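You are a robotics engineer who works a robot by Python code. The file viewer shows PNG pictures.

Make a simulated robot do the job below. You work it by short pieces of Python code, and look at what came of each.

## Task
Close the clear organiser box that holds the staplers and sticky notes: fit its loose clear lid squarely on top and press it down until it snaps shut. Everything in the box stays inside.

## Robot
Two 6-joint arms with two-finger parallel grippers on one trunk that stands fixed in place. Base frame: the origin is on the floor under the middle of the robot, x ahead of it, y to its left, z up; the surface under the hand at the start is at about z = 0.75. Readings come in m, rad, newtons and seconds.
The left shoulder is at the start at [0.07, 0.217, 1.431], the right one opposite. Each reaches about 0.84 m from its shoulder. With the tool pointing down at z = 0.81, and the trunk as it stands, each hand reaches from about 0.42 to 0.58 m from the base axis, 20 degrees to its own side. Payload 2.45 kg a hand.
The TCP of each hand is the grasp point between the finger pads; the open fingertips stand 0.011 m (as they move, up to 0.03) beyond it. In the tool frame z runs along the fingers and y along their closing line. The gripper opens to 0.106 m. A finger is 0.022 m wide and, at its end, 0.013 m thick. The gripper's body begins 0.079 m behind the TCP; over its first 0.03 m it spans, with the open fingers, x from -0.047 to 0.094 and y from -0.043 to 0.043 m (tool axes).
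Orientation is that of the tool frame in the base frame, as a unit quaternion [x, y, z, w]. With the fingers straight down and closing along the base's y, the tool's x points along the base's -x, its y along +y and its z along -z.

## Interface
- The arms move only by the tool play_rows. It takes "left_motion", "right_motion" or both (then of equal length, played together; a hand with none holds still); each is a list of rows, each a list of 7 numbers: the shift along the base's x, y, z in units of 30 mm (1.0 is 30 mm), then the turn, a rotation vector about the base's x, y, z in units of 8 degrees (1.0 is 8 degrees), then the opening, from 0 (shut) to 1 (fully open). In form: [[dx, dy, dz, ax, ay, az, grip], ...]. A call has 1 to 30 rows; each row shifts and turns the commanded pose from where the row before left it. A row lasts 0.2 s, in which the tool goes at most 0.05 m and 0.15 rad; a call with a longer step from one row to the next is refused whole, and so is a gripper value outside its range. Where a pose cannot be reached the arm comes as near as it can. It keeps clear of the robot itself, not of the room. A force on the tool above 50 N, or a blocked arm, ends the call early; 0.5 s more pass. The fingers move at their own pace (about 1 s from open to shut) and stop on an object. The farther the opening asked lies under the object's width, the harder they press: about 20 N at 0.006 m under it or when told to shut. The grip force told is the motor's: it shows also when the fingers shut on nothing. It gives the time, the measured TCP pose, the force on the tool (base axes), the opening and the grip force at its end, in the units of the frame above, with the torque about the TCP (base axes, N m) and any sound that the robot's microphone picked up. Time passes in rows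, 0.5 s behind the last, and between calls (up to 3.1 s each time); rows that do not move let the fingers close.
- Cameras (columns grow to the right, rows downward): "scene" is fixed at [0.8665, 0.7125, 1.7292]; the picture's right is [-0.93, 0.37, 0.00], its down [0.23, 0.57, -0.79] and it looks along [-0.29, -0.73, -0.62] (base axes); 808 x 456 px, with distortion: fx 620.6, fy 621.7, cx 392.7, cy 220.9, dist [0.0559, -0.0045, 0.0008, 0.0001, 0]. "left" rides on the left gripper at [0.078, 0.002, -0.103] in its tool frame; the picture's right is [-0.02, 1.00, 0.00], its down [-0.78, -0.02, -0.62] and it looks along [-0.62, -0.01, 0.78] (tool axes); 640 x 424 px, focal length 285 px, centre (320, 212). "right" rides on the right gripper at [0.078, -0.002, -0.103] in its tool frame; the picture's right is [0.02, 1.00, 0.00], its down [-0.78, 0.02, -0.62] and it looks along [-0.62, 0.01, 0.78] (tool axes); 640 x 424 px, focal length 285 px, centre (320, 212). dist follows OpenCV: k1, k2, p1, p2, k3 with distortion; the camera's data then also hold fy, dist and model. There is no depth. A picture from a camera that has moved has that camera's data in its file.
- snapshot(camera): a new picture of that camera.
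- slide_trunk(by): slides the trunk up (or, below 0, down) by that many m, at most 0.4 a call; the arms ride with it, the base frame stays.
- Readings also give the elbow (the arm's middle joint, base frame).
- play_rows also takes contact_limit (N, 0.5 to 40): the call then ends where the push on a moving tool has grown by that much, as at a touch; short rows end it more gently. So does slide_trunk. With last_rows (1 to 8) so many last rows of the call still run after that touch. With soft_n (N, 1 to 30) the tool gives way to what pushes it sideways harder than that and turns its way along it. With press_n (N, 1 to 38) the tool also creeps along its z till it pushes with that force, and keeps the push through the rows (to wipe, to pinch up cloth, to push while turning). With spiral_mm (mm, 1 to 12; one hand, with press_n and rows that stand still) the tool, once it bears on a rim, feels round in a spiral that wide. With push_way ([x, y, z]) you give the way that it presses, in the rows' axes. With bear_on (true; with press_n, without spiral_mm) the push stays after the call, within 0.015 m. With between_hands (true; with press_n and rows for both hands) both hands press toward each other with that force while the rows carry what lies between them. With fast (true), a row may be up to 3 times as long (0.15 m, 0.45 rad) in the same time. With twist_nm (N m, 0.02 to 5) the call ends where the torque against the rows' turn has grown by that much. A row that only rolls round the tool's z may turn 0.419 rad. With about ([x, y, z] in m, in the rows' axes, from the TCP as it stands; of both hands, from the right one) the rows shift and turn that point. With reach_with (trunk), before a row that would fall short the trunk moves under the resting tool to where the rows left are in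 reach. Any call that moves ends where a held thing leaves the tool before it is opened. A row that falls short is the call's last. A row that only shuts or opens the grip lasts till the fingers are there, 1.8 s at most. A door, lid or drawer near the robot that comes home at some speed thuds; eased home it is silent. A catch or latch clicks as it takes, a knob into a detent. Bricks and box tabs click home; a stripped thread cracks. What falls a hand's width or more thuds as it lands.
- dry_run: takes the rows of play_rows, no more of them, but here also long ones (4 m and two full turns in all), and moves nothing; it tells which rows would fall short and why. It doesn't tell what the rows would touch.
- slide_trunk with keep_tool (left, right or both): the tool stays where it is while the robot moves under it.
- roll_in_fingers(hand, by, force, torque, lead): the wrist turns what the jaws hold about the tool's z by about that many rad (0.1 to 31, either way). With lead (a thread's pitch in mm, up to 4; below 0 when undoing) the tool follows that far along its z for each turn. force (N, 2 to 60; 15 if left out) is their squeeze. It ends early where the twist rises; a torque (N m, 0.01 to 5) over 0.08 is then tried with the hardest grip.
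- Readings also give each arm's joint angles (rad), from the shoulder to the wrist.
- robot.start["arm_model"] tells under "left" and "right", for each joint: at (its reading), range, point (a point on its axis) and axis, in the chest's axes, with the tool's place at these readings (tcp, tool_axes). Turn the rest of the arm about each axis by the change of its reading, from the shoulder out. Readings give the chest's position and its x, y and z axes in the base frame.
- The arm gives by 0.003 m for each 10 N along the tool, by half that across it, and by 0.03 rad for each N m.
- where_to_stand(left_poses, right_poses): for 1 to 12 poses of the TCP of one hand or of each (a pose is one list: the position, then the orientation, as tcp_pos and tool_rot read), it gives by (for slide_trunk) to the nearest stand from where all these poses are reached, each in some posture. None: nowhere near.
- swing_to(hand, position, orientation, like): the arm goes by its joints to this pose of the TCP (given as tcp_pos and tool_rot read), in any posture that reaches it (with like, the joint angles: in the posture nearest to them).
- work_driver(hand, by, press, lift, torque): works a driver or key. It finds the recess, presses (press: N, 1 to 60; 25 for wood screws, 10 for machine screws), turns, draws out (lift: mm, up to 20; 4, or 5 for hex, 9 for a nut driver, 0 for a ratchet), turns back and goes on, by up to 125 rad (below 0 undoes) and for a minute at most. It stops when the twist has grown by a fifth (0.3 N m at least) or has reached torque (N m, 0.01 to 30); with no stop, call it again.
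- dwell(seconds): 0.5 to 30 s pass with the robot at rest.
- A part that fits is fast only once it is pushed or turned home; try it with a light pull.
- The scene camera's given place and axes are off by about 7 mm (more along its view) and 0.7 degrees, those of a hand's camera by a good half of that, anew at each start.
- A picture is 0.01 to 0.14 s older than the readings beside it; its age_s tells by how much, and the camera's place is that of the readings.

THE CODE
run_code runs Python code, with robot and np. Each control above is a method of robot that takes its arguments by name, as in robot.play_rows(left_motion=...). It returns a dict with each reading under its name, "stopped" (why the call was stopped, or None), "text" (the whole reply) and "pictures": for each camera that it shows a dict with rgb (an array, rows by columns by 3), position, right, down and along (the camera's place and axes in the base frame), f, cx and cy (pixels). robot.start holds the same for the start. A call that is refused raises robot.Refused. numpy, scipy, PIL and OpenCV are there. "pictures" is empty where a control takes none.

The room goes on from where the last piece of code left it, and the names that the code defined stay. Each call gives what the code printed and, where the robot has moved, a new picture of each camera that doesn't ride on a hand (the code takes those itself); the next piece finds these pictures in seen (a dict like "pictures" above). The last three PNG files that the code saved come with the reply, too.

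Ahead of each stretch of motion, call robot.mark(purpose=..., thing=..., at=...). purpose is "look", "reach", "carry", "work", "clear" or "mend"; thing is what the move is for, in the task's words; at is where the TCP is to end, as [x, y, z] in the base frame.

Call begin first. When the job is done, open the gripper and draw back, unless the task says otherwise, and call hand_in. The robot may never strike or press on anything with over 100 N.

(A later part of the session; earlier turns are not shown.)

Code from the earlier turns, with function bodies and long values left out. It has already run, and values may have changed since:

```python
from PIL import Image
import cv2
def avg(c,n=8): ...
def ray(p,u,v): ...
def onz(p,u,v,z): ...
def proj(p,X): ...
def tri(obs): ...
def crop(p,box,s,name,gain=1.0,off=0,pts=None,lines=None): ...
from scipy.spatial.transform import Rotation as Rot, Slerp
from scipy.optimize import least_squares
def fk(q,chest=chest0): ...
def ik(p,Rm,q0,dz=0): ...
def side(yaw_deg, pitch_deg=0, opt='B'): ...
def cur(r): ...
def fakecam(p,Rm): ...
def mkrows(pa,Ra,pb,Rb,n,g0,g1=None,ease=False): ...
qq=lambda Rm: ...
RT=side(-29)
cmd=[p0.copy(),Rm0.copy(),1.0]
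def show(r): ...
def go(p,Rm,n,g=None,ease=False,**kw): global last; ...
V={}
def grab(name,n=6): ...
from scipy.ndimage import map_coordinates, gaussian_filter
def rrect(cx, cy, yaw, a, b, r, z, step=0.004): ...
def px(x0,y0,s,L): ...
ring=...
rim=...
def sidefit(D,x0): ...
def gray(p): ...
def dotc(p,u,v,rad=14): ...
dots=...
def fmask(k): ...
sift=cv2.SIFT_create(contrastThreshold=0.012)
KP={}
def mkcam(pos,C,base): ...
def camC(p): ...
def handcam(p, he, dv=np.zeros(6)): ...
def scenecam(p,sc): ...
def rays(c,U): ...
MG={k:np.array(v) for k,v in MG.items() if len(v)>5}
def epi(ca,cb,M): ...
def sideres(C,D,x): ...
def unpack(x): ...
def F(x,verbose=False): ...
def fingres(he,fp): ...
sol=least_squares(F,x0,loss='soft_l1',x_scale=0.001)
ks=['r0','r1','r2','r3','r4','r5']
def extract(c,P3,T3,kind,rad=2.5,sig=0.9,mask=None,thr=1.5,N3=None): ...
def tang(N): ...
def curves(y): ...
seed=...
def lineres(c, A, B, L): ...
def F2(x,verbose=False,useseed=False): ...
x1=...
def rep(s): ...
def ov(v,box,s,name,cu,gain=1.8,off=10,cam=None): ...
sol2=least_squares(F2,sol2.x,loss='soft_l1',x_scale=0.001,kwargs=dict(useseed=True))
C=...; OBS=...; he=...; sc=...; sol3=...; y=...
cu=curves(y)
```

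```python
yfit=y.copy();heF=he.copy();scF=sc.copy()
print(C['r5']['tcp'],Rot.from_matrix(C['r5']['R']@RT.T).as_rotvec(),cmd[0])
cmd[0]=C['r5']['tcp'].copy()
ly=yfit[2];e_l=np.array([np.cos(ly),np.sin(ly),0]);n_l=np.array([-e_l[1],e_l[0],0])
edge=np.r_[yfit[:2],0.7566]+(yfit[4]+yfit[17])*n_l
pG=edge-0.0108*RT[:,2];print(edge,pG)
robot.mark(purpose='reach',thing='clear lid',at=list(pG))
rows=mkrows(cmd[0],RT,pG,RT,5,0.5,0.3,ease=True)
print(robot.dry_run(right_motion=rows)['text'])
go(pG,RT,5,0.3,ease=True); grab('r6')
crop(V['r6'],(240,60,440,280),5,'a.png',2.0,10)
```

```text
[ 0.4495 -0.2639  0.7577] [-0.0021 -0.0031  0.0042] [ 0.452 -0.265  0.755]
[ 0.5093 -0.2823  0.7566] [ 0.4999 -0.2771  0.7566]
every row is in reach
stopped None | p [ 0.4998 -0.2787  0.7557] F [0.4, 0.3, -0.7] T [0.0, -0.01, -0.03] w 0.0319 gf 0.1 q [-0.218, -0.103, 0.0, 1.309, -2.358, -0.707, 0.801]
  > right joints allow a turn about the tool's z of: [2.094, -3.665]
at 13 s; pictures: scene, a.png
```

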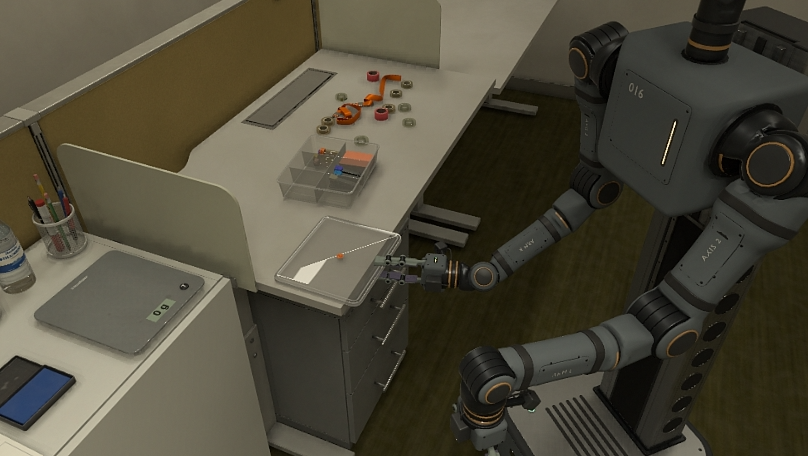

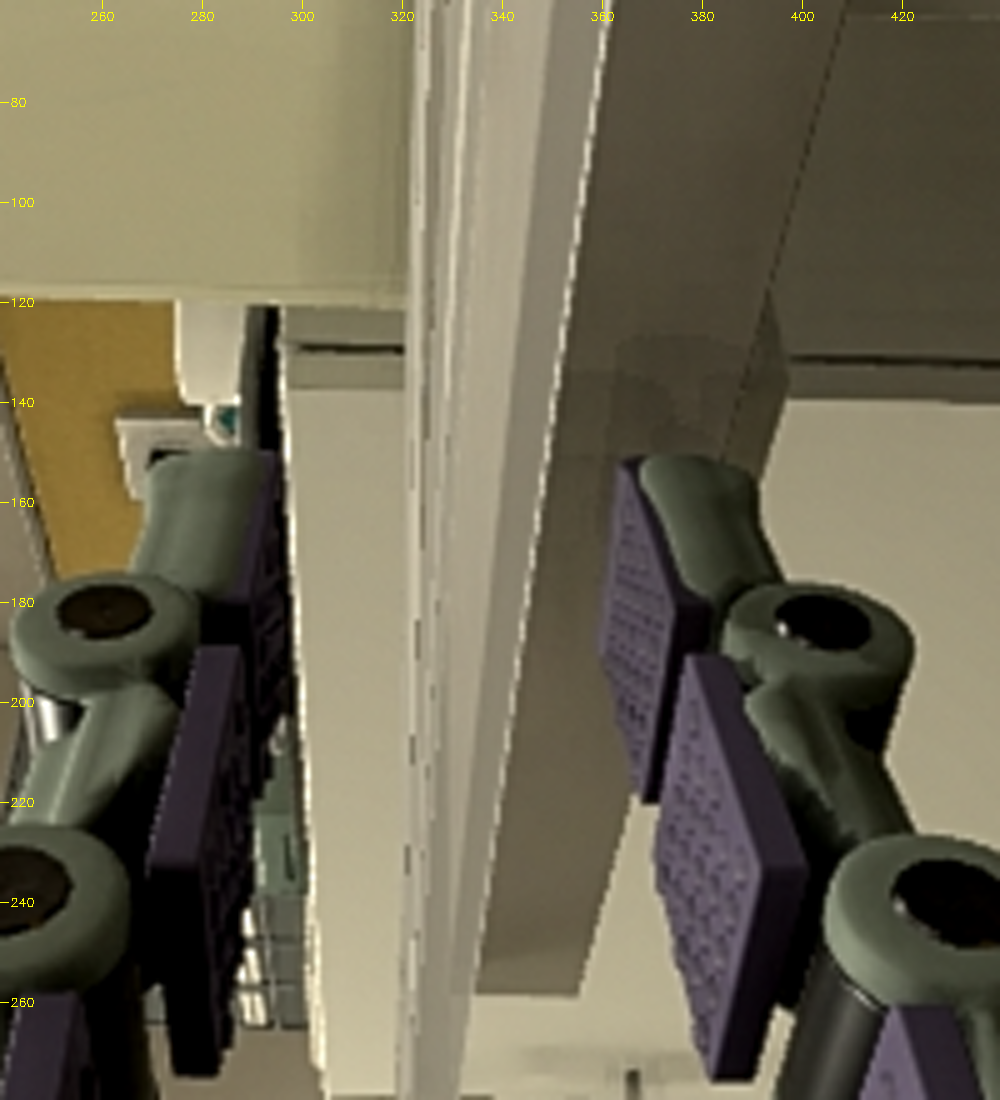

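```python
last=robot.play_rows(right_motion=[[0,0,0,0,0,0,0.0]]);cmd[2]=0.0;show(last);grab('r7')
crop(V['r7'],(240,0,440,280),4,'a.png',2.0,10)
```

```text
stopped None | p [ 0.5001 -0.2784  0.7564] F [-0.4, -0.5, -0.7] T [-0.02, -0.09, -0.01] w 0.0086 gf 20.2 q [-0.215, -0.103, 0.0, 1.306, -2.36, -0.707, 0.803]
  > right joints allow a turn about the tool's z of: [2.094, -3.665]
at 14 s; pictures: scene, a.png
```

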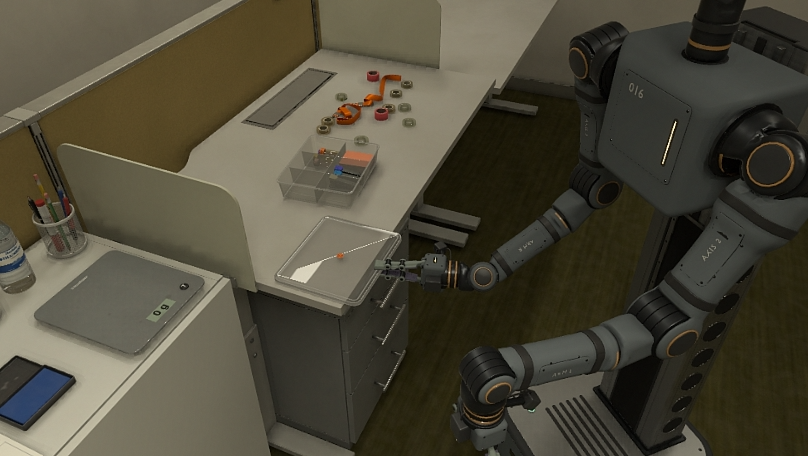

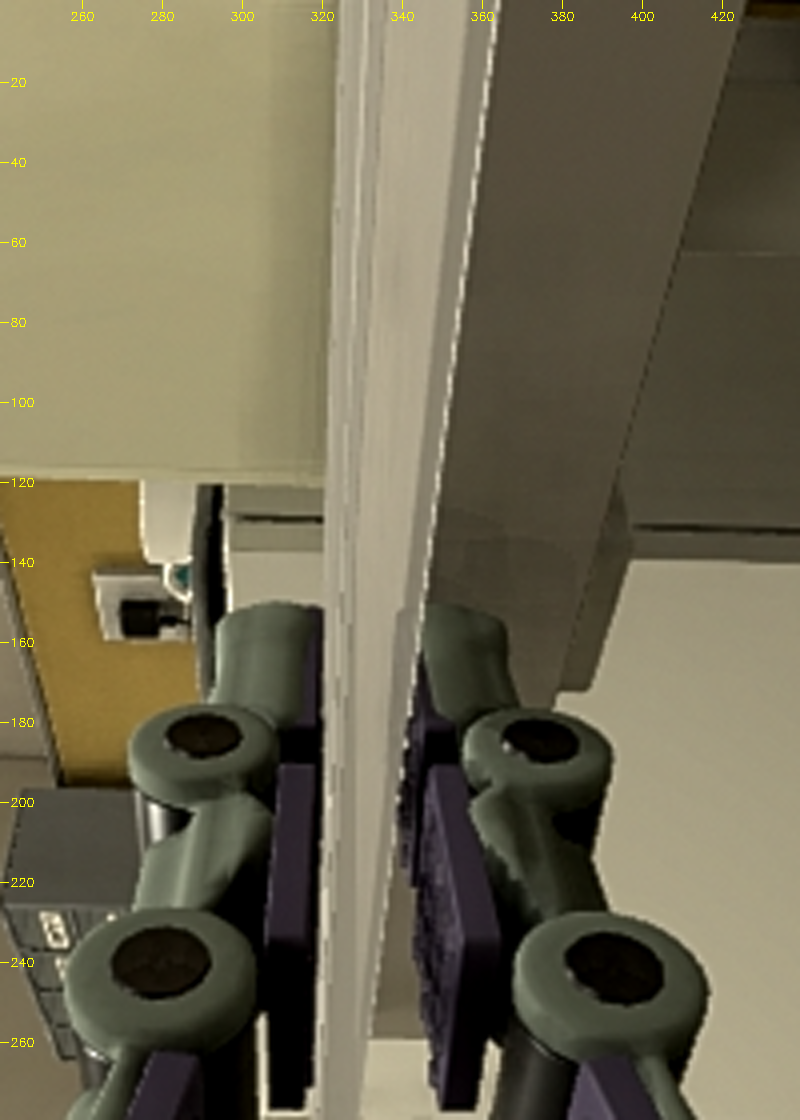

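```python
pL=pG+np.array([-0.008,-0.012,0.09])
pB=np.array([0.4137,-0.6074,0.86]);RB=side(-22.2)
rows=mkrows(cmd[0],RT,pL,RT,6,0,ease=True)
print(robot.dry_run(right_motion=rows+mkrows(pL,RT,pB,RB,12,0)+mkrows(pB,RB,pB-[0,0,0.035],side(-22.2,5),2,0)+mkrows(pB,RB,pB+[-0.04,0.03,0],RB,2,0))['text'])
robot.mark(purpose='carry',thing='clear lid',at=[0.414,-0.607,0.83])
go(pL,RT,6,ease=True);grab('r8')
crop(V['r8'],(0,0,640,424),2,'a.png',1.8,10)
```

```text
every row is in reach
stopped None | p [ 0.4915 -0.2899  0.8454] F [-0.3, 0.0, 0.2] T [0.08, 0.07, 0.0] w 0.0086 gf 20.0 q [-0.374, -0.113, 0.0, 1.74, -2.059, -0.522, 0.428]
  > right joints allow a turn about the tool's z of: [2.618, -3.316]
at 15 s; pictures: scene, a.png
```

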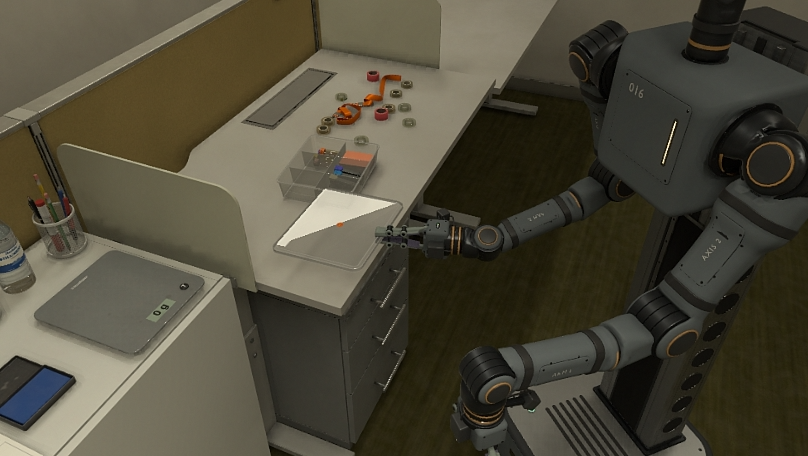

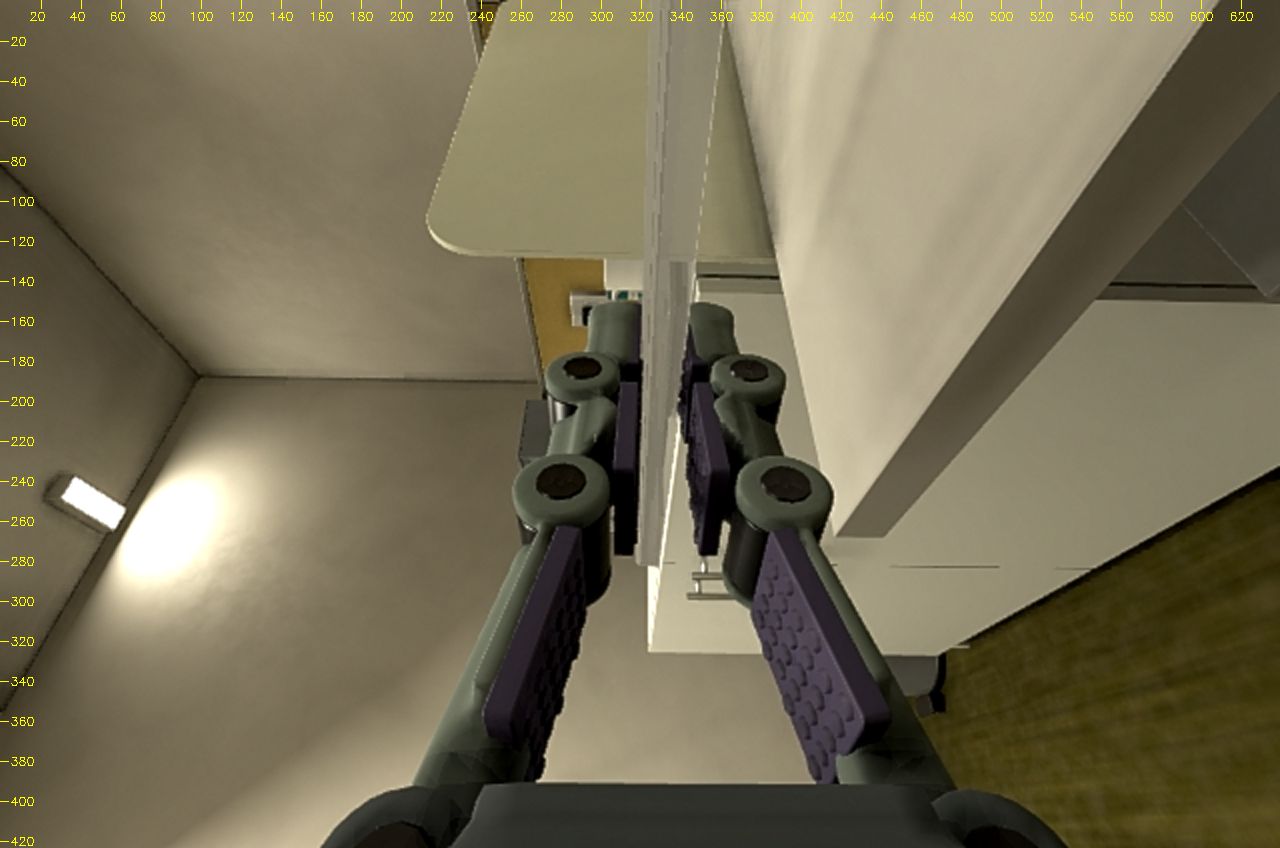

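```python
Sa=avg('scene')
pB=np.array([0.4137,-0.6074,0.855])
go(pB,RB,14,ease=True);grab('r9');V['s1']=avg('scene',10)
crop(V['r9'],(0,0,640,424),2,'a.png',1.8,10)
crop(V['s1'],(262,105,422,220),8,'b.png',2.0,40)
```

```text
stopped None | p [ 0.4141 -0.6099  0.8537] F [-0.2, -0.2, -0.9] T [0.01, 0.07, -0.02] w 0.0086 gf 19.8 q [-0.693, 1.007, 0.0, 1.45, -1.684, -0.791, 1.314]
  > right joints allow a turn about the tool's z of: [1.571, -4.189]
at 19 s; pictures: scene, a.png, b.png
```

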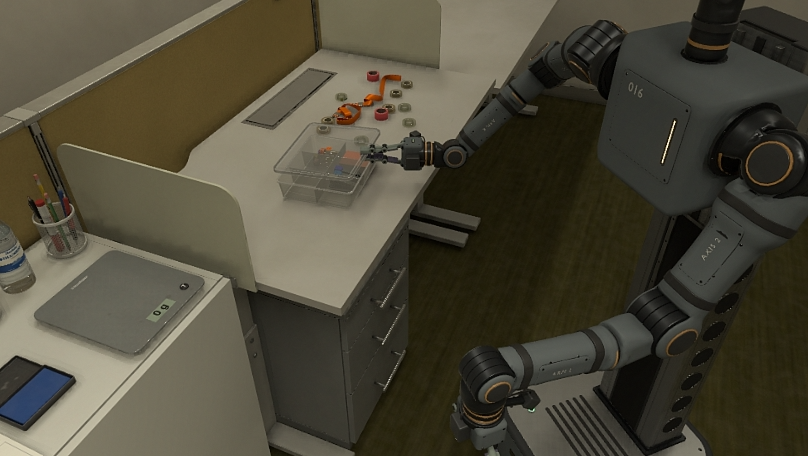

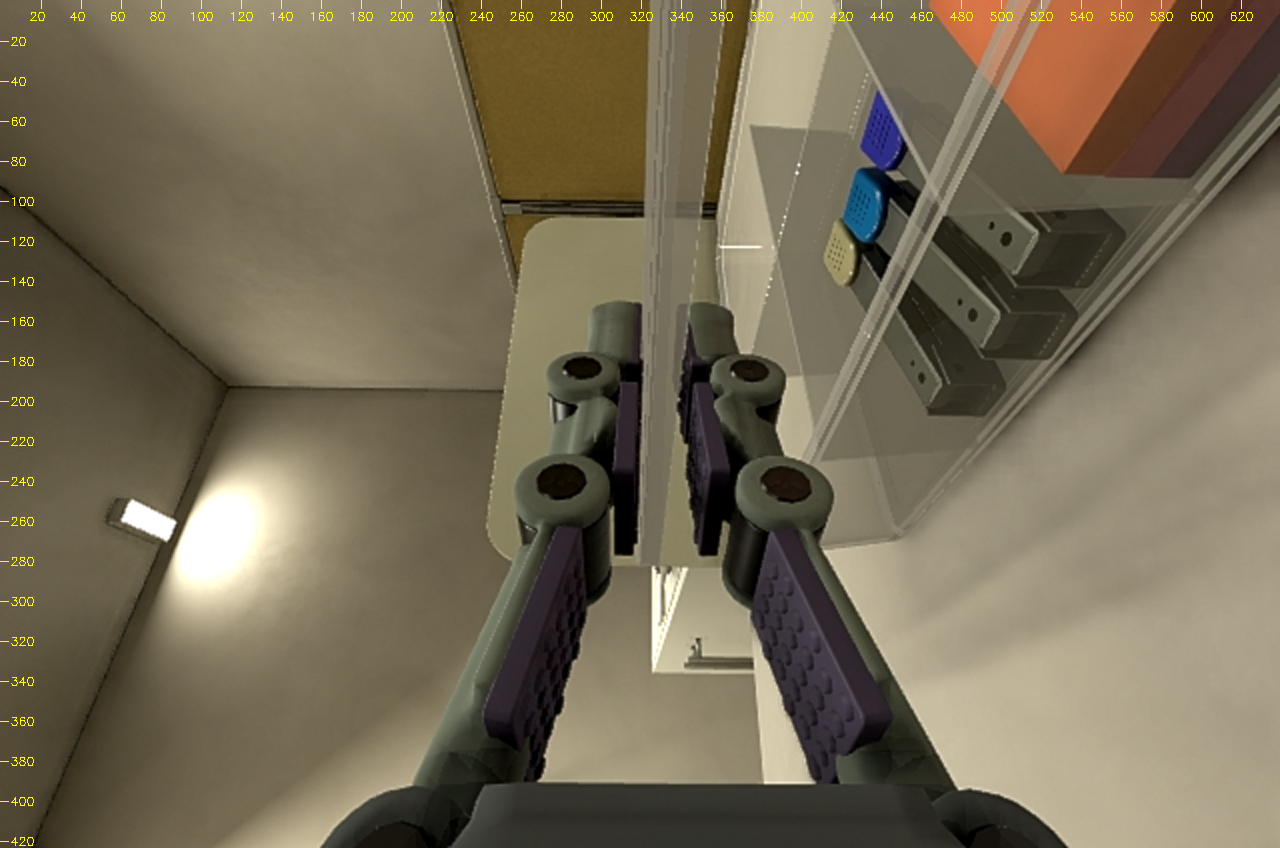

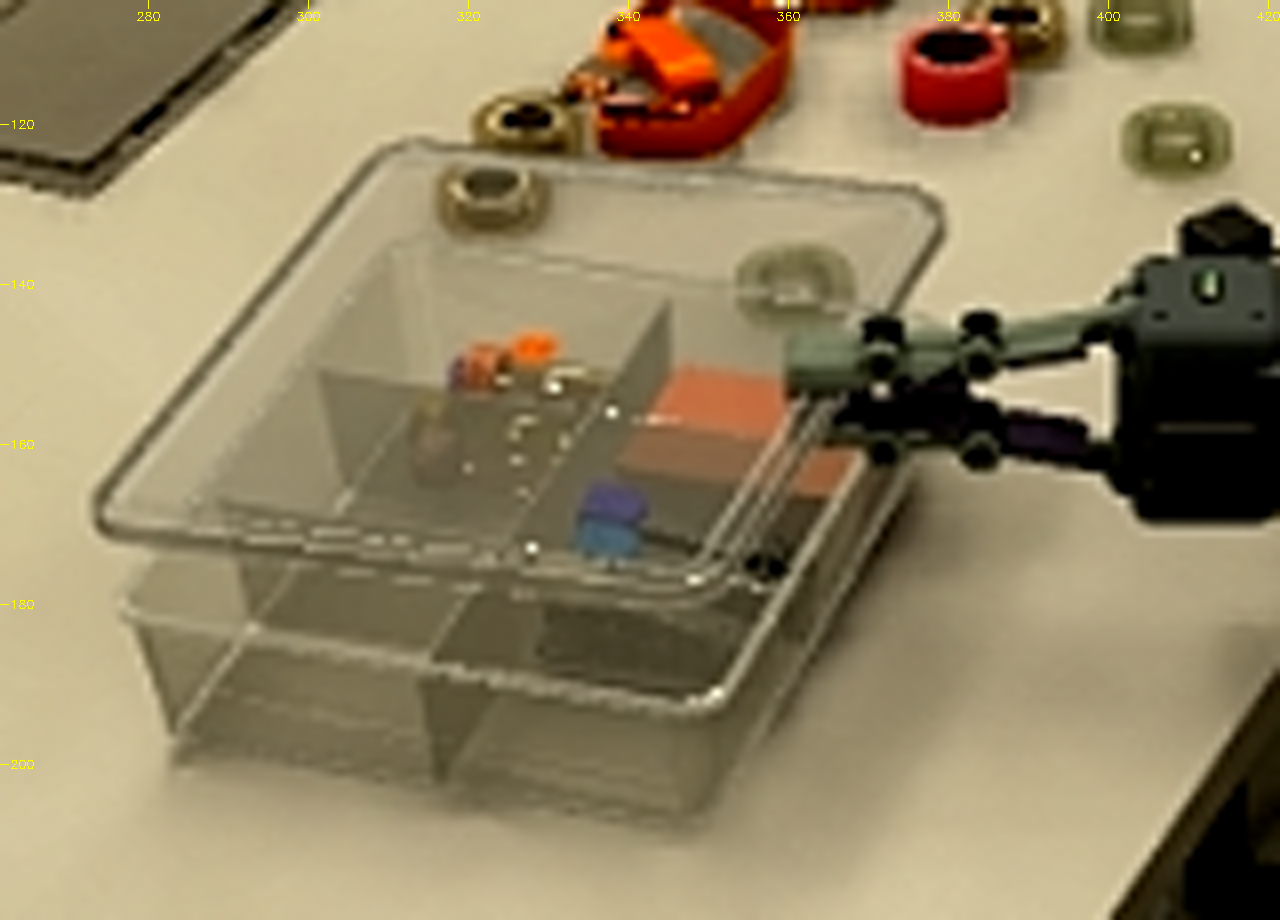

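```python
for k in['r6','r7','r8','r9']:
    C[k]=handcam(V[k],heF);print(k,C[k]['tcp'],V[k]['tcp'],Rot.from_matrix(C[k]['R']@(RB if k=='r9' else RT).T).as_rotvec(),Rot.from_matrix(V[k]['R']@(RB if k=='r9' else RT).T).as_rotvec())
C['s1']=scenecam(V['s1'],scF)
cu=curves(yfit)
ov('r9',(310,0,640,300),4,'a.png',{'rim':cu['rim']},2.0,20)
def strip(ks_,box,s,name,gain=2.5,off=30):
    ims=[]
    for k in ks_:
        crop(V[k],box,s,name,gain,off);ims.append(np.array(Image.open(name)))
    Image.fromarray(np.hstack(ims)).save(name)
strip(['r6','r7','r8','r9'],(312,255,342,295),10,'b.png')
strip(['r6','r7','r8','r9'],(315,0,375,110),6,'c.png')
print(proj(C['r6'],np.r_[yfit[:2],yfit[18]]))
```

```text
r6 [ 0.4995 -0.277   0.7565] [ 0.4998 -0.2787  0.7557] [-0.0052 -0.0043  0.0049] [-0.0061 -0.0036  0.0038]
r7 [ 0.4999 -0.2784  0.7569] [ 0.5001 -0.2784  0.7564] [-0.0064 -0.0078  0.0054] [-0.0061 -0.0036  0.0038]
r8 [ 0.4918 -0.2891  0.8436] [ 0.4915 -0.2899  0.8454] [-0.0016  0.0004  0.0066] [-0.0032 -0.0002  0.0058]
r9 [ 0.4131 -0.6084  0.8531] [ 0.4141 -0.6099  0.8537] [ 0.0021 -0.0038 -0.0031] [-0.0004 -0.002  -0.003 ]
[[325.7503  67.3212]]
at 19 s; pictures: a.png, b.png, c.png
```

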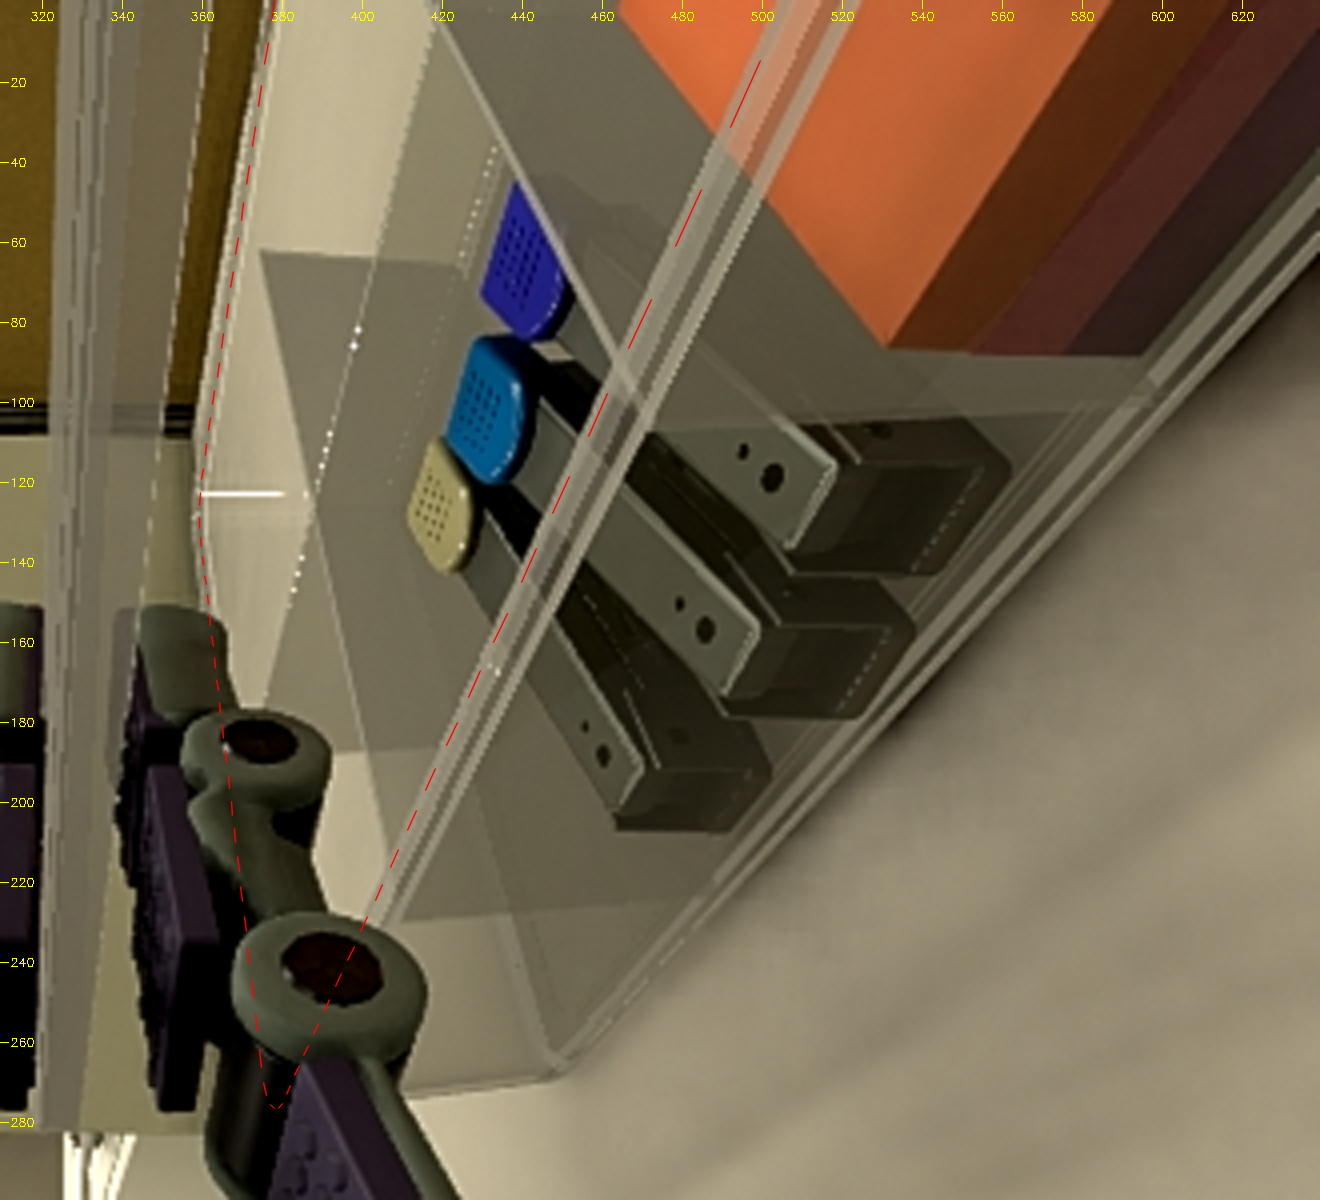

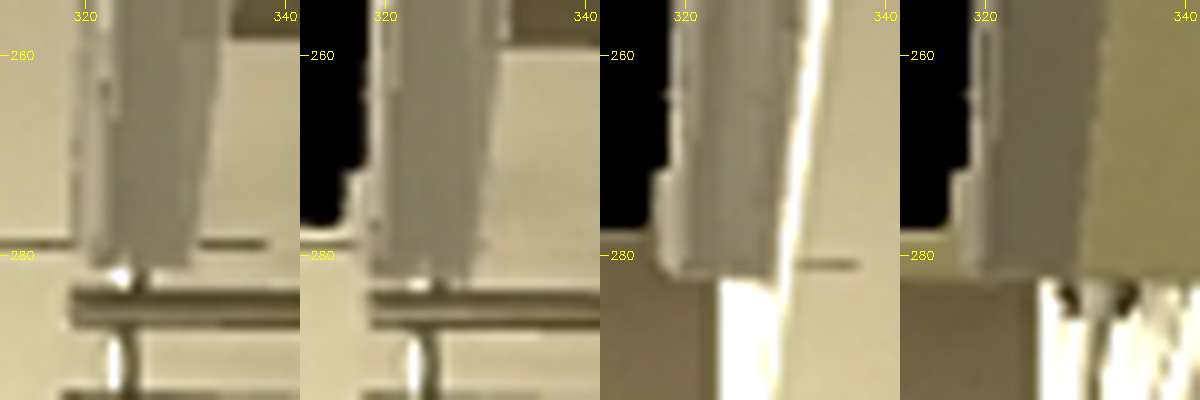

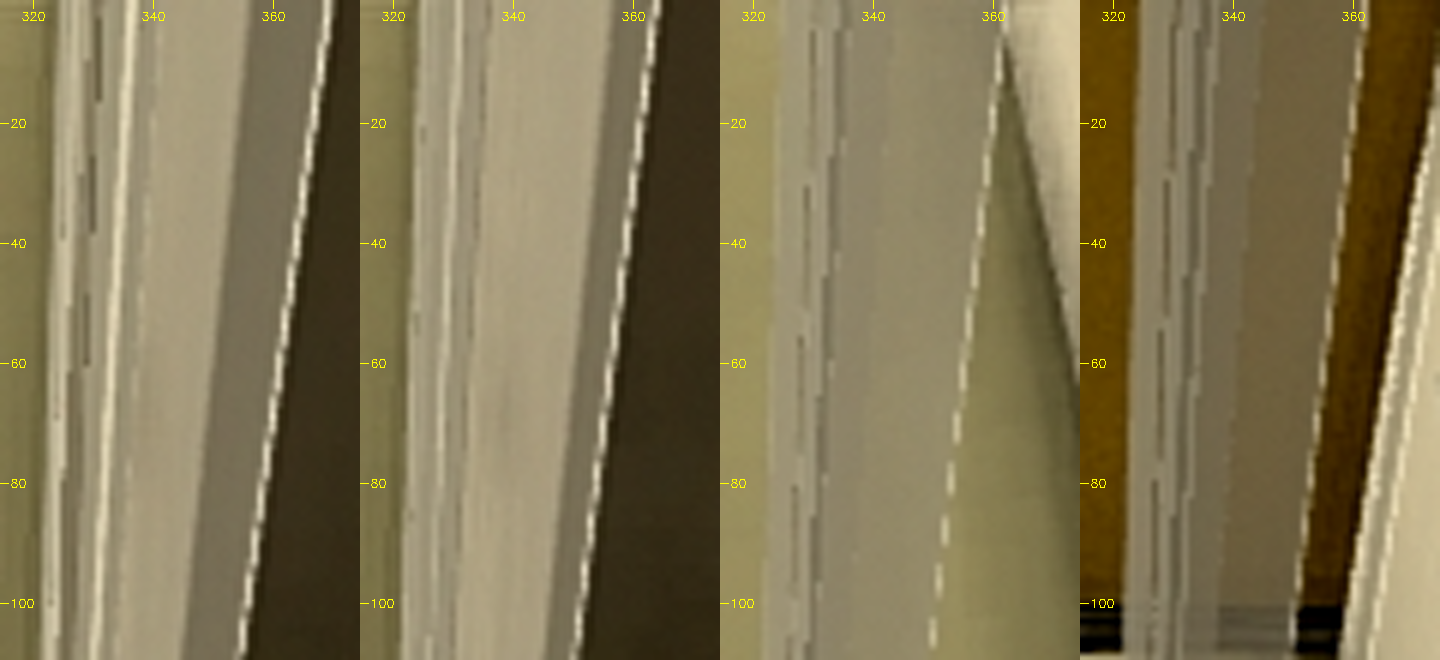

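```python
def darkc(p,u,v,r=3):
    G=gray(p);u0,v0=int(round(u)),int(round(v));w=G[v0-r:v0+r+1,u0-r:u0+r+1];m=np.clip(np.median(w)-w-4,0,None)
    yy,xx=np.mgrid[v0-r:v0+r+1,u0-r:u0+r+1];return ((m*xx).sum()/m.sum(),(m*yy).sum()/m.sum())
PT=[{'r1':darkc(V['r1'],204,102.6,2),'r9':darkc(V['r9'],502.6,119,5)},
    {'r0':darkc(V['r0'],220.8,184.6,2),'r1':darkc(V['r1'],219.4,113,2),'r9':darkc(V['r9'],485.8,157,4)},
    {'r0':darkc(V['r0'],241,198.6,2),'r1':darkc(V['r1'],237.3,133,2),'r9':darkc(V['r9'],460.2,188.3,4)}]
for q in PT: print(q,tri([(C[k],*u) for k,u in q.items()]))
ksold=list(ks);ks=ksold+['r6','r9']
xo=sol3.x;x2=np.r_[xo[:12+6*len(ksold)],np.zeros(12),xo[12+6*len(ksold):],np.concatenate([tri([(C[k],*u) for k,u in q.items()])[0] for q in PT])]
# SIFT r5-r6
k='r6';g=cv2.resize(np.clip(gray(V[k])*1.5,0,255).astype(np.uint8),None,fx=2,fy=2,interpolation=cv2.INTER_CUBIC)
m6=np.full((424,640),255,np.uint8);cv2.fillPoly(m6,[np.array([(262,143),(400,143),(480,240),(545,424),(150,424),(190,240)])],0)
kp,de=sift.detectAndCompute(g,cv2.resize(m6,None,fx=2,fy=2)); KP[k]=(np.array([q.pt for q in kp])/2-0.375,de)
for a in['r4','r5']:
    L=[]
    for m,m2 in cv2.BFMatcher().knnMatch(KP[a][1],KP['r6'][1],k=2):
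        if m.distance<0.7*m2.distance:
            M=np.r_[KP[a][0][m.queryIdx],KP['r6'][0][m.trainIdx]]
            if abs(epi(C[a],C['r6'],M[None])[0])<3: L.append(M)
    MG[(a,'r6')]=np.unique(np.array(L).round(2),axis=0);print(len(L))
cu=curves(yfit)
def add2(v,nm,kind,sides,sg,mask=None,**kw):
    Pq,Nq,sid=cu[nm];O=extract(C[v],Pq,tang(Nq),kind,mask=mask,N3=Nq,**kw)
    O=O[np.isin(sid[O[:,0].astype(int)],sides)];print(v,nm,len(O))
    if len(O): OBS.append((v,nm,O,sg))
OBS=[o for o in OBS if o[0] not in('r6','r9')]
m9=np.full((424,640),255,np.uint8);cv2.fillPoly(m9,[np.array([(280,143),(372,143),(425,240),(500,424),(150,424)])],0)
add2('r6','skirt','down',[1],0.8,rad=2.5);add2('r6','desk','down',[1],0.8,rad=2)
add2('r9','rim','ridge',[1],2.5,mask=m9,rad=4,sig=2.5,thr=0.5);add2('r9','rim','ridge',[3,7,0],1.5,mask=m9,rad=2.5,sig=1.6,thr=0.1)
def F3(x,verbose=False):
    he,sc,dv,C,y=unpack(x);X=y[21:].reshape(-1,3)
    o=np.concatenate([proj(C[k],X[i])[0]-u for i,q in enumerate(PT) for k,u in q.items()])/0.3
    cu=curves(y);sk=cu['skirt'][0][np.isin(cu['skirt'][2],[4,1])];end=[(proj(C['r6'],sk)[:,1].max()-281.2)/0.4,(proj(C['r5'],sk)[:,1].max()-246.3)/0.6]
    if verbose: print(o.round(1),end)
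    return np.r_[F2(x,verbose,True),o,end]
sol4=least_squares(F3,x2,loss='soft_l1',x_scale=0.001);F3(sol4.x,True);he,sc,dv,C4,y4=rep(sol4)
```

```text
{'r1': (np.float64(203.876788419458), np.float64(102.69803063457329)), 'r9': (np.float64(502.67776658693185), np.float64(119.02159133828528))} (array([ 0.4358, -0.6462,  0.7724]), [array([ 0.7, -0.3]), array([-1.4, -1.3])])
{'r0': (np.float64(220.93853508622158), np.float64(184.7968243127881)), 'r1': (np.float64(219.56246089676748), np.float64(113.10406673618355)), 'r9': (np.float64(485.8714739578319), np.float64(157.04929238471166))} (array([ 0.4439, -0.6279,  0.7726]), [array([ 0.4, -0.3]), array([ 0.4, -0.2]), array([-1.5, -1.6])])
{'r0': (np.float64(240.97379123361947), np.float64(198.64889290555806)), 'r1': (np.float64(237.2853693867697), np.float64(133.22477064220186)), 'r9': (np.float64(460.3573931324458), np.float64(188.43062368605467))} (array([ 0.4643, -0.6071,  0.7728]), [array([ 0.2, -0. ]), array([ 0.5, -0.4]), array([-1.1, -1.2])])
65
68
r6 skirt 33
r6 desk 26
r9 rim 22
r9 rim 36
[ 0.7 -0.4 -0.2 -0.2 -0.  -0.4  0.5  0.  -0.2 -0.2 -0.6  0.9  0.5 -0.6  0.   0.1] [np.float64(0.2408369445090841), np.float64(2.909164512731195)]
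prior 64 0.41 [-1.1 -1.   1.4 -0.2 -0.1  0.3  0.9 -1.5  0.2  0.6 -0.5  0.3 -1.  -0.8 -0.6  0.5  0.2 -0.2  0.7  1.   0.4  0.5  0.3 -0.  -1.1 -0.  -0.2 -0.  -0.2
  0.6 -2.1  0.3  0.4  1.6 -0.9 -0.4 -0.9 -0.4 -0.1 -0.5  0.   0.2 -0.8 -0.5 -0.7 -0.3  0.4 -0.1  0.3  1.2  0.2 -0.   0.3 -0.2 -0.3 -0.3 -0.3  0.7
  1.   0.4  0.5 -0.4 -0.3  0.5]
epi 644 0.31 
fing 16 0.23 
dot 12 0.4 [ 0.1  0.3  0.5  0.7  0.1  0.8  0.6  0.1 -0.  -0.9 -0.5  0.2]
seed 23 0.23 [ 0.2 -0.1 -1.4 -0.3  0.1  0.1  0.2 -0.4 -0.1  0.2 -0.1  0.1  0.2 -0.1 -0.2 -0.6  0.2 -0.2  0.4  0.2 -0.7 -1.4  0.6]
ring 21 0.63 
rim 43 0.89 
r0bead 47 0.2 
r0rim 142 0.1 
r0skirt 51 0.38 
r0desk 50 0.06 
r1bead 44 0.22 
r1rim 171 0.15 
r1skirt 51 0.26 
r1desk 40 0.05 
r2bead 64 0.14 
r2rim 75 0.09 
r2skirt 67 0.14 
r2desk 23 0.1 
r3bead 31 0.16 
r3skirt 22 0.16 
r3desk 17 0.04 
r4skirt 25 0.13 
r4desk 17 0.08 
r5skirt 39 0.17 
r5desk 28 0.09 
r4bead 23 0.14 
s0rim 96 0.28 
s0desk 89 0.05 
s0skirt 61 0.12 
r6skirt 33 0.12 
r6desk 26 0.21 
r9rim 36 1.03 
he [-0.0045 -0.0039  0.0055 -0.0017 -0.001   0.0024] [0.0012 0.0003 0.001  0.0014 0.0019 0.0012] 
sc [ 0.0055 -0.0088  0.0015  0.0063 -0.0051  0.0034] 
lid [ 0.5856 -0.3598  0.7872  0.119   0.0994  0.01    0.7587] [0.0016 0.0009 0.0019 0.0005 0.0005 0.0005 0.0006] 
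box [ 0.508  -0.6782  0.9062  0.1228  0.1019  0.0145  0.8089] [0.0016 0.0011 0.0019 0.0004 0.0005 0.0008 0.0007] 
rest [-0.0079  0.7862  0.7503  0.0093  0.7586  0.0005 -0.0004  0.4352 -0.6468  0.7722  0.4434 -0.6285  0.7722  0.4641 -0.6079  0.7722] [0.0008 0.0017 0.0006 0.0002 0.0006 0.0005 0.0004 0.0018 0.0012 0.0014 0.0017 0.0011 0.0013 0.0017 0.001  0.0012]
at 19 s; pictures: none, as the robot has not moved
```

```python
o9=[o for o in OBS if o[0]=='r9'];OBS=[o for o in OBS if o[0]!='r9']+[('r9','rim',np.vstack([o[2] for o in o9]),2.0)]
sol4=least_squares(F3,sol4.x,loss='soft_l1',x_scale=0.001);he,sc,dv,C4,y4=rep(sol4)
def T(R,t): M=np.eye(4);M[:3,:3]=R;M[:3,3]=t;return M
Rz=lambda a:Rot.from_euler('z',a).as_matrix()
Tl0=T(Rz(y4[2]),[y4[0],y4[1],y4[16]])      # lid frame: centre of skirt bottom
Tb=T(Rz(y4[9]),[y4[7],y4[8],y4[13]])        # box frame: centre of rim
Th6=T(C4['r6']['R'],C4['r6']['tcp']);Th9=T(C4['r9']['R'],C4['r9']['tcp'])
Thl=np.linalg.inv(Th6)@Tl0
off=y4[17];la,lb,lr=y4[3]+off,y4[4]+off,y4[5]+off
sk=rrect(0,0,0,la,lb,lr,0)
tr=lambda M,Pq:Pq@M[:3,:3].T+M[:3,3]
# in-hand height / roll / droop from the edge-on view
G9=V['r9']['rgb'].mean(2)
for k in['r6','r9']:
    G=gray(V[k]);print(k,[(v,318+np.argmax(np.abs(np.diff(G[v,316:326])))-1.5) for v in(10,50,90,130)])
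def rel(Th,Thl):
    M=np.linalg.inv(Tb)@Th@Thl;print('lid in box frame (mm)',(M[:3,3]*1000).round(1),'rot deg',np.degrees(Rot.from_matrix(M[:3,:3]).as_rotvec()).round(2));return M
rel(Th9,Thl)
print('tcp9',C4['r9']['tcp'],Rot.from_matrix(C4['r9']['R']@RB.T).as_rotvec(),'tcp6',C4['r6']['tcp'],Rot.from_matrix(C4['r6']['R']@RT.T).as_rotvec())
Cs=scenecam(V['s1'],sc)
Tl=Th9@Thl
bead=rrect(0,0,0,y4[3],y4[4],y4[5],y4[6]-y4[16]);top=rrect(0,0,0,la-0.001,lb-0.001,lr,0.011)
ov(None,(262,112,392,212),10,'a.png',{'bead':(tr(Tl,bead[0]),),'rim':curves(y4)['rim'],'sk':(tr(Tl,sk[0]),),'top':(tr(Tl,top[0]),)},2.0,40,cam=Cs)
print(proj(Cs,tr(Tl,np.array([[y4[19],y4[20],y4[18]-y4[16]]]))),dotc(V['s1'],328.5,148,3.6))
ov(None,(310,0,540,300),4,'b.png',{'bead':(tr(Tl,bead[0]),),'rim':curves(y4)['rim'],'sk':(tr(Tl,sk[0]),),'top':(tr(Tl,top[0]),)},2.0,20,cam=C4['r9'])
```

```text
he [-0.0045 -0.0039  0.0053 -0.0013 -0.0008  0.0021] [0.0013 0.0003 0.001  0.0014 0.0019 0.0012] 
sc [ 0.0053 -0.0088  0.0015  0.0063 -0.0048  0.0036] 
lid [ 0.5854 -0.3598  0.7874  0.1189  0.0994  0.01    0.7588] [0.0017 0.001  0.0019 0.0005 0.0005 0.0005 0.0006] 
box [ 0.5079 -0.678   0.9068  0.1227  0.1018  0.0144  0.8092] [0.0017 0.0011 0.0019 0.0004 0.0005 0.0008 0.0007] 
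rest [-0.0077  0.7865  0.7505  0.0093  0.7588  0.0005 -0.0004  0.4358 -0.6473  0.7712  0.444  -0.6289  0.7713  0.4647 -0.6081  0.7715] [0.0008 0.0017 0.0006 0.0002 0.0007 0.0005 0.0004 0.0019 0.0011 0.0012 0.0018 0.001  0.0011 0.0018 0.001  0.001 ]
r6 [(10, np.float64(323.5)), (50, np.float64(322.5)), (90, np.float64(324.5)), (130, np.float64(320.5))]
r9 [(10, np.float64(324.5)), (50, np.float64(323.5)), (90, np.float64(322.5)), (130, np.float64(317.5))]
lid in box frame (mm) [-2.  -4.2 36.1] rot deg [ 0.37 -0.29 -0.46]
tcp9 [ 0.4137 -0.6095  0.8526] [ 0.0028 -0.0035 -0.0029] tcp6 [ 0.4978 -0.2768  0.757 ] [-0.0058 -0.0048  0.0044]
[[327.2764 147.2638]] (np.float64(328.21346292296613), np.float64(148.11681065514756))
at 19 s; pictures: a.png, b.png
```

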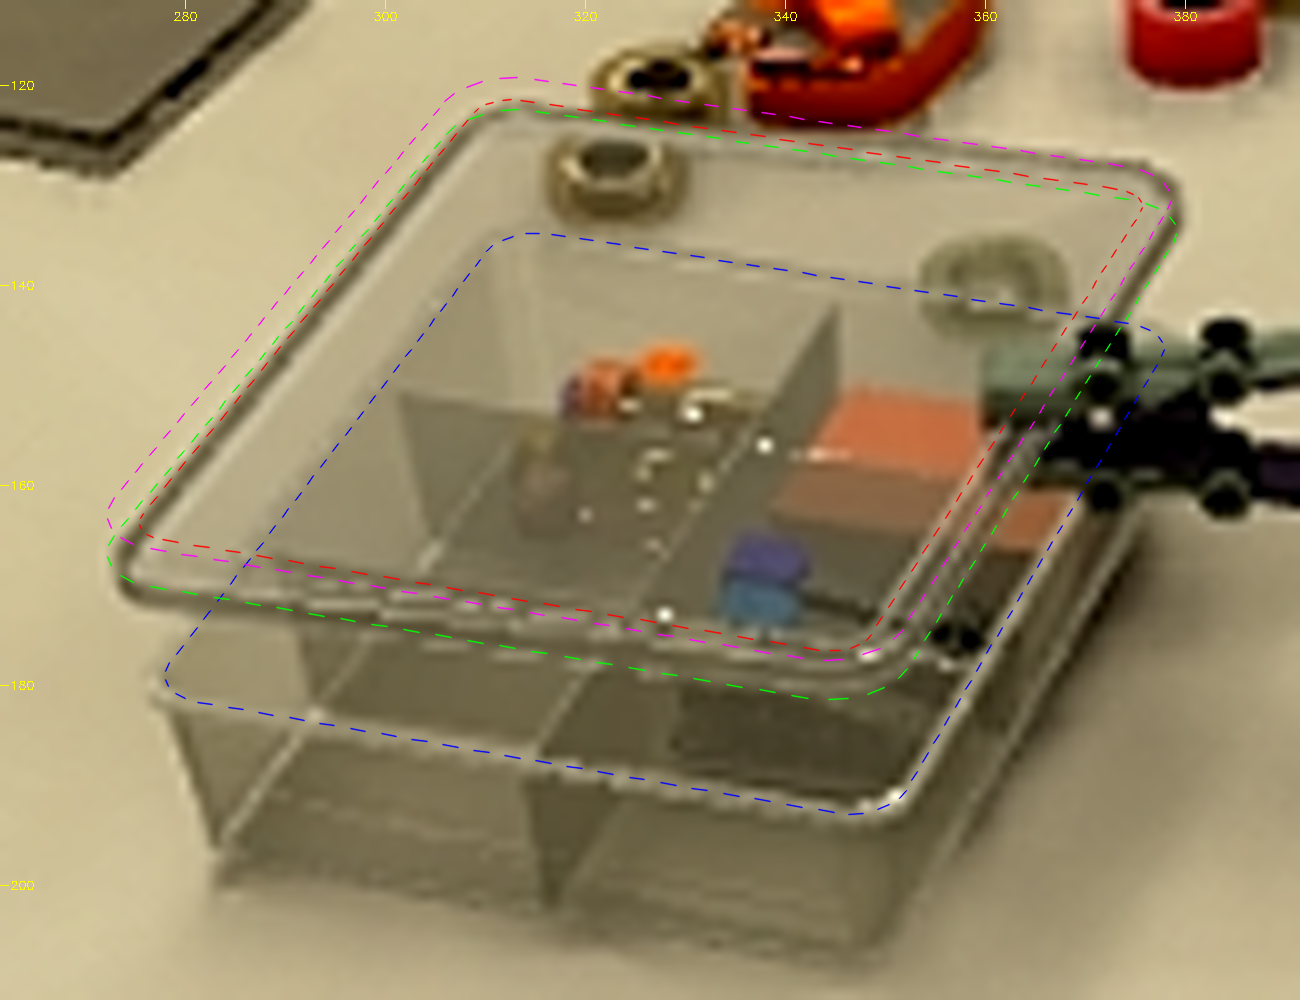

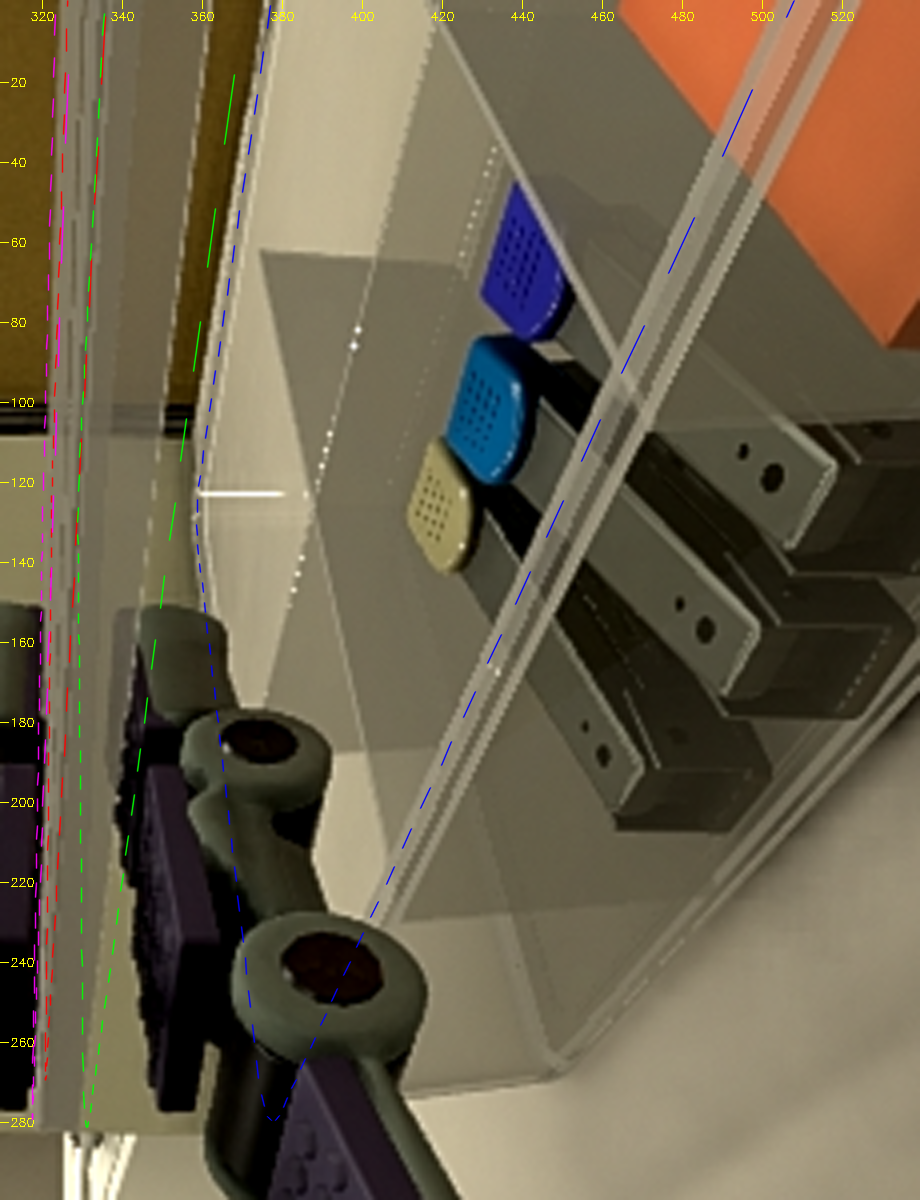

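```python
def dT(d,piv=np.array([0,0.103,0.005])):
    R=Rot.from_rotvec(d[3:]).as_matrix();return T(R,d[:3]+piv-R@piv)
d=np.array([0,0,0.0017,0.039,0,0])
dots1=dotc(V['s1'],328.5,148,3.6)
def fitlid(cam,Th,Cs,dot,d,sig_in=0.0007,verbose=True,useScene=True):
    for it in range(3):
        Tl=Th@Thl@dT(d);Pq=tr(Tl,sk[0]);Nq=sk[1]@Tl[:3,:3].T
        mk=np.full((424,640),255,np.uint8);mk[143:]=0
        up=np.tile([0,0,-1.0],(len(Pq),1))
        On=extract(cam,Pq,tang(Nq),'down',rad=2.5,mask=mk,N3=up,thr=0.8);On=On[sk[2][On[:,0].astype(int)]==1]
        mk[100:]=0
        Of=extract(cam,Pq,tang(Nq),'edge',rad=2.5,mask=mk,N3=up,thr=0.3);Of=Of[sk[2][Of[:,0].astype(int)]==3]
        def f(d):
            Tl=Th@Thl@dT(d);Pq=tr(Tl,sk[0]);U=proj(cam,Pq)
            o=[((U[O[:,0].astype(int)]-O[:,1:3])*O[:,3:5]).sum(1)/s for O,s in((On,0.8),(Of,1.0))]
            o.append([(U[np.isin(sk[2],[1,4]),1].max()-282.2)/0.5]);o.append(d[:2]/sig_in);o.append([d[5]/0.004])
            if useScene:o.append((proj(Cs,tr(Tl,np.array([[y4[19],y4[20],y4[18]-y4[16]]])))[0]-dot)/0.4)
            return np.concatenate(o)
        s=least_squares(f,d,loss='soft_l1',x_scale=0.001);d=s.x
    if verbose: print(len(On),len(Of),'d',d,np.round(s.fun[-6:],1),np.median(np.abs(s.fun)))
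    return d
d9=fitlid(C4['r9'],Th9,Cs,dots1,d,useScene=False);rel(Th9,Thl@dT(d9))
print(proj(Cs,tr(Th9@Thl@dT(d9),np.array([[y4[19],y4[20],y4[18]-y4[16]]]))),dots1)
d9=fitlid(C4['r9'],Th9,Cs,dots1,d);rel(Th9,Thl@dT(d9))
Tl=Th9@Thl@dT(d9)
ov(None,(262,112,392,212),10,'a.png',{'bead':(tr(Tl,bead[0]),),'rim':curves(y4)['rim'],'sk':(tr(Tl,sk[0]),),'top':(tr(Tl,top[0]),)},2.0,40,cam=Cs)
ov(None,(310,0,410,150),8,'b.png',{'bead':(tr(Tl,bead[0]),),'rim':curves(y4)['rim'],'sk':(tr(Tl,sk[0]),),'top':(tr(Tl,top[0]),)},2.5,30,cam=C4['r9'])
# rim cross-section: rays of the lines seen across the near rim in r9
crop(V['r9'],(470,0,540,50),14,'c.png',2.0,30)
```

```text
10 22 d [0.0001 0.0003 0.0011 0.0451 0.0082 0.001 ] [ 0.2  0.4 -0.2  0.1  0.4  0.3] 0.17459169502743294
lid in box frame (mm) [-1.8 -3.6 32.6] rot deg [ 2.96  0.17 -0.39]
[[327.4264 148.4727]] (np.float64(328.21346292296613), np.float64(148.11681065514756))
10 22 d [-0.0002  0.0006  0.0011  0.0451  0.0085 -0.0004] [-0.1 -0.3  0.9 -0.1 -1.5  0.7] 0.2064772535536345
lid in box frame (mm) [-2.3 -3.3 32.6] rot deg [ 2.96  0.18 -0.48]
at 19 s; pictures: a.png, b.png, c.png
```

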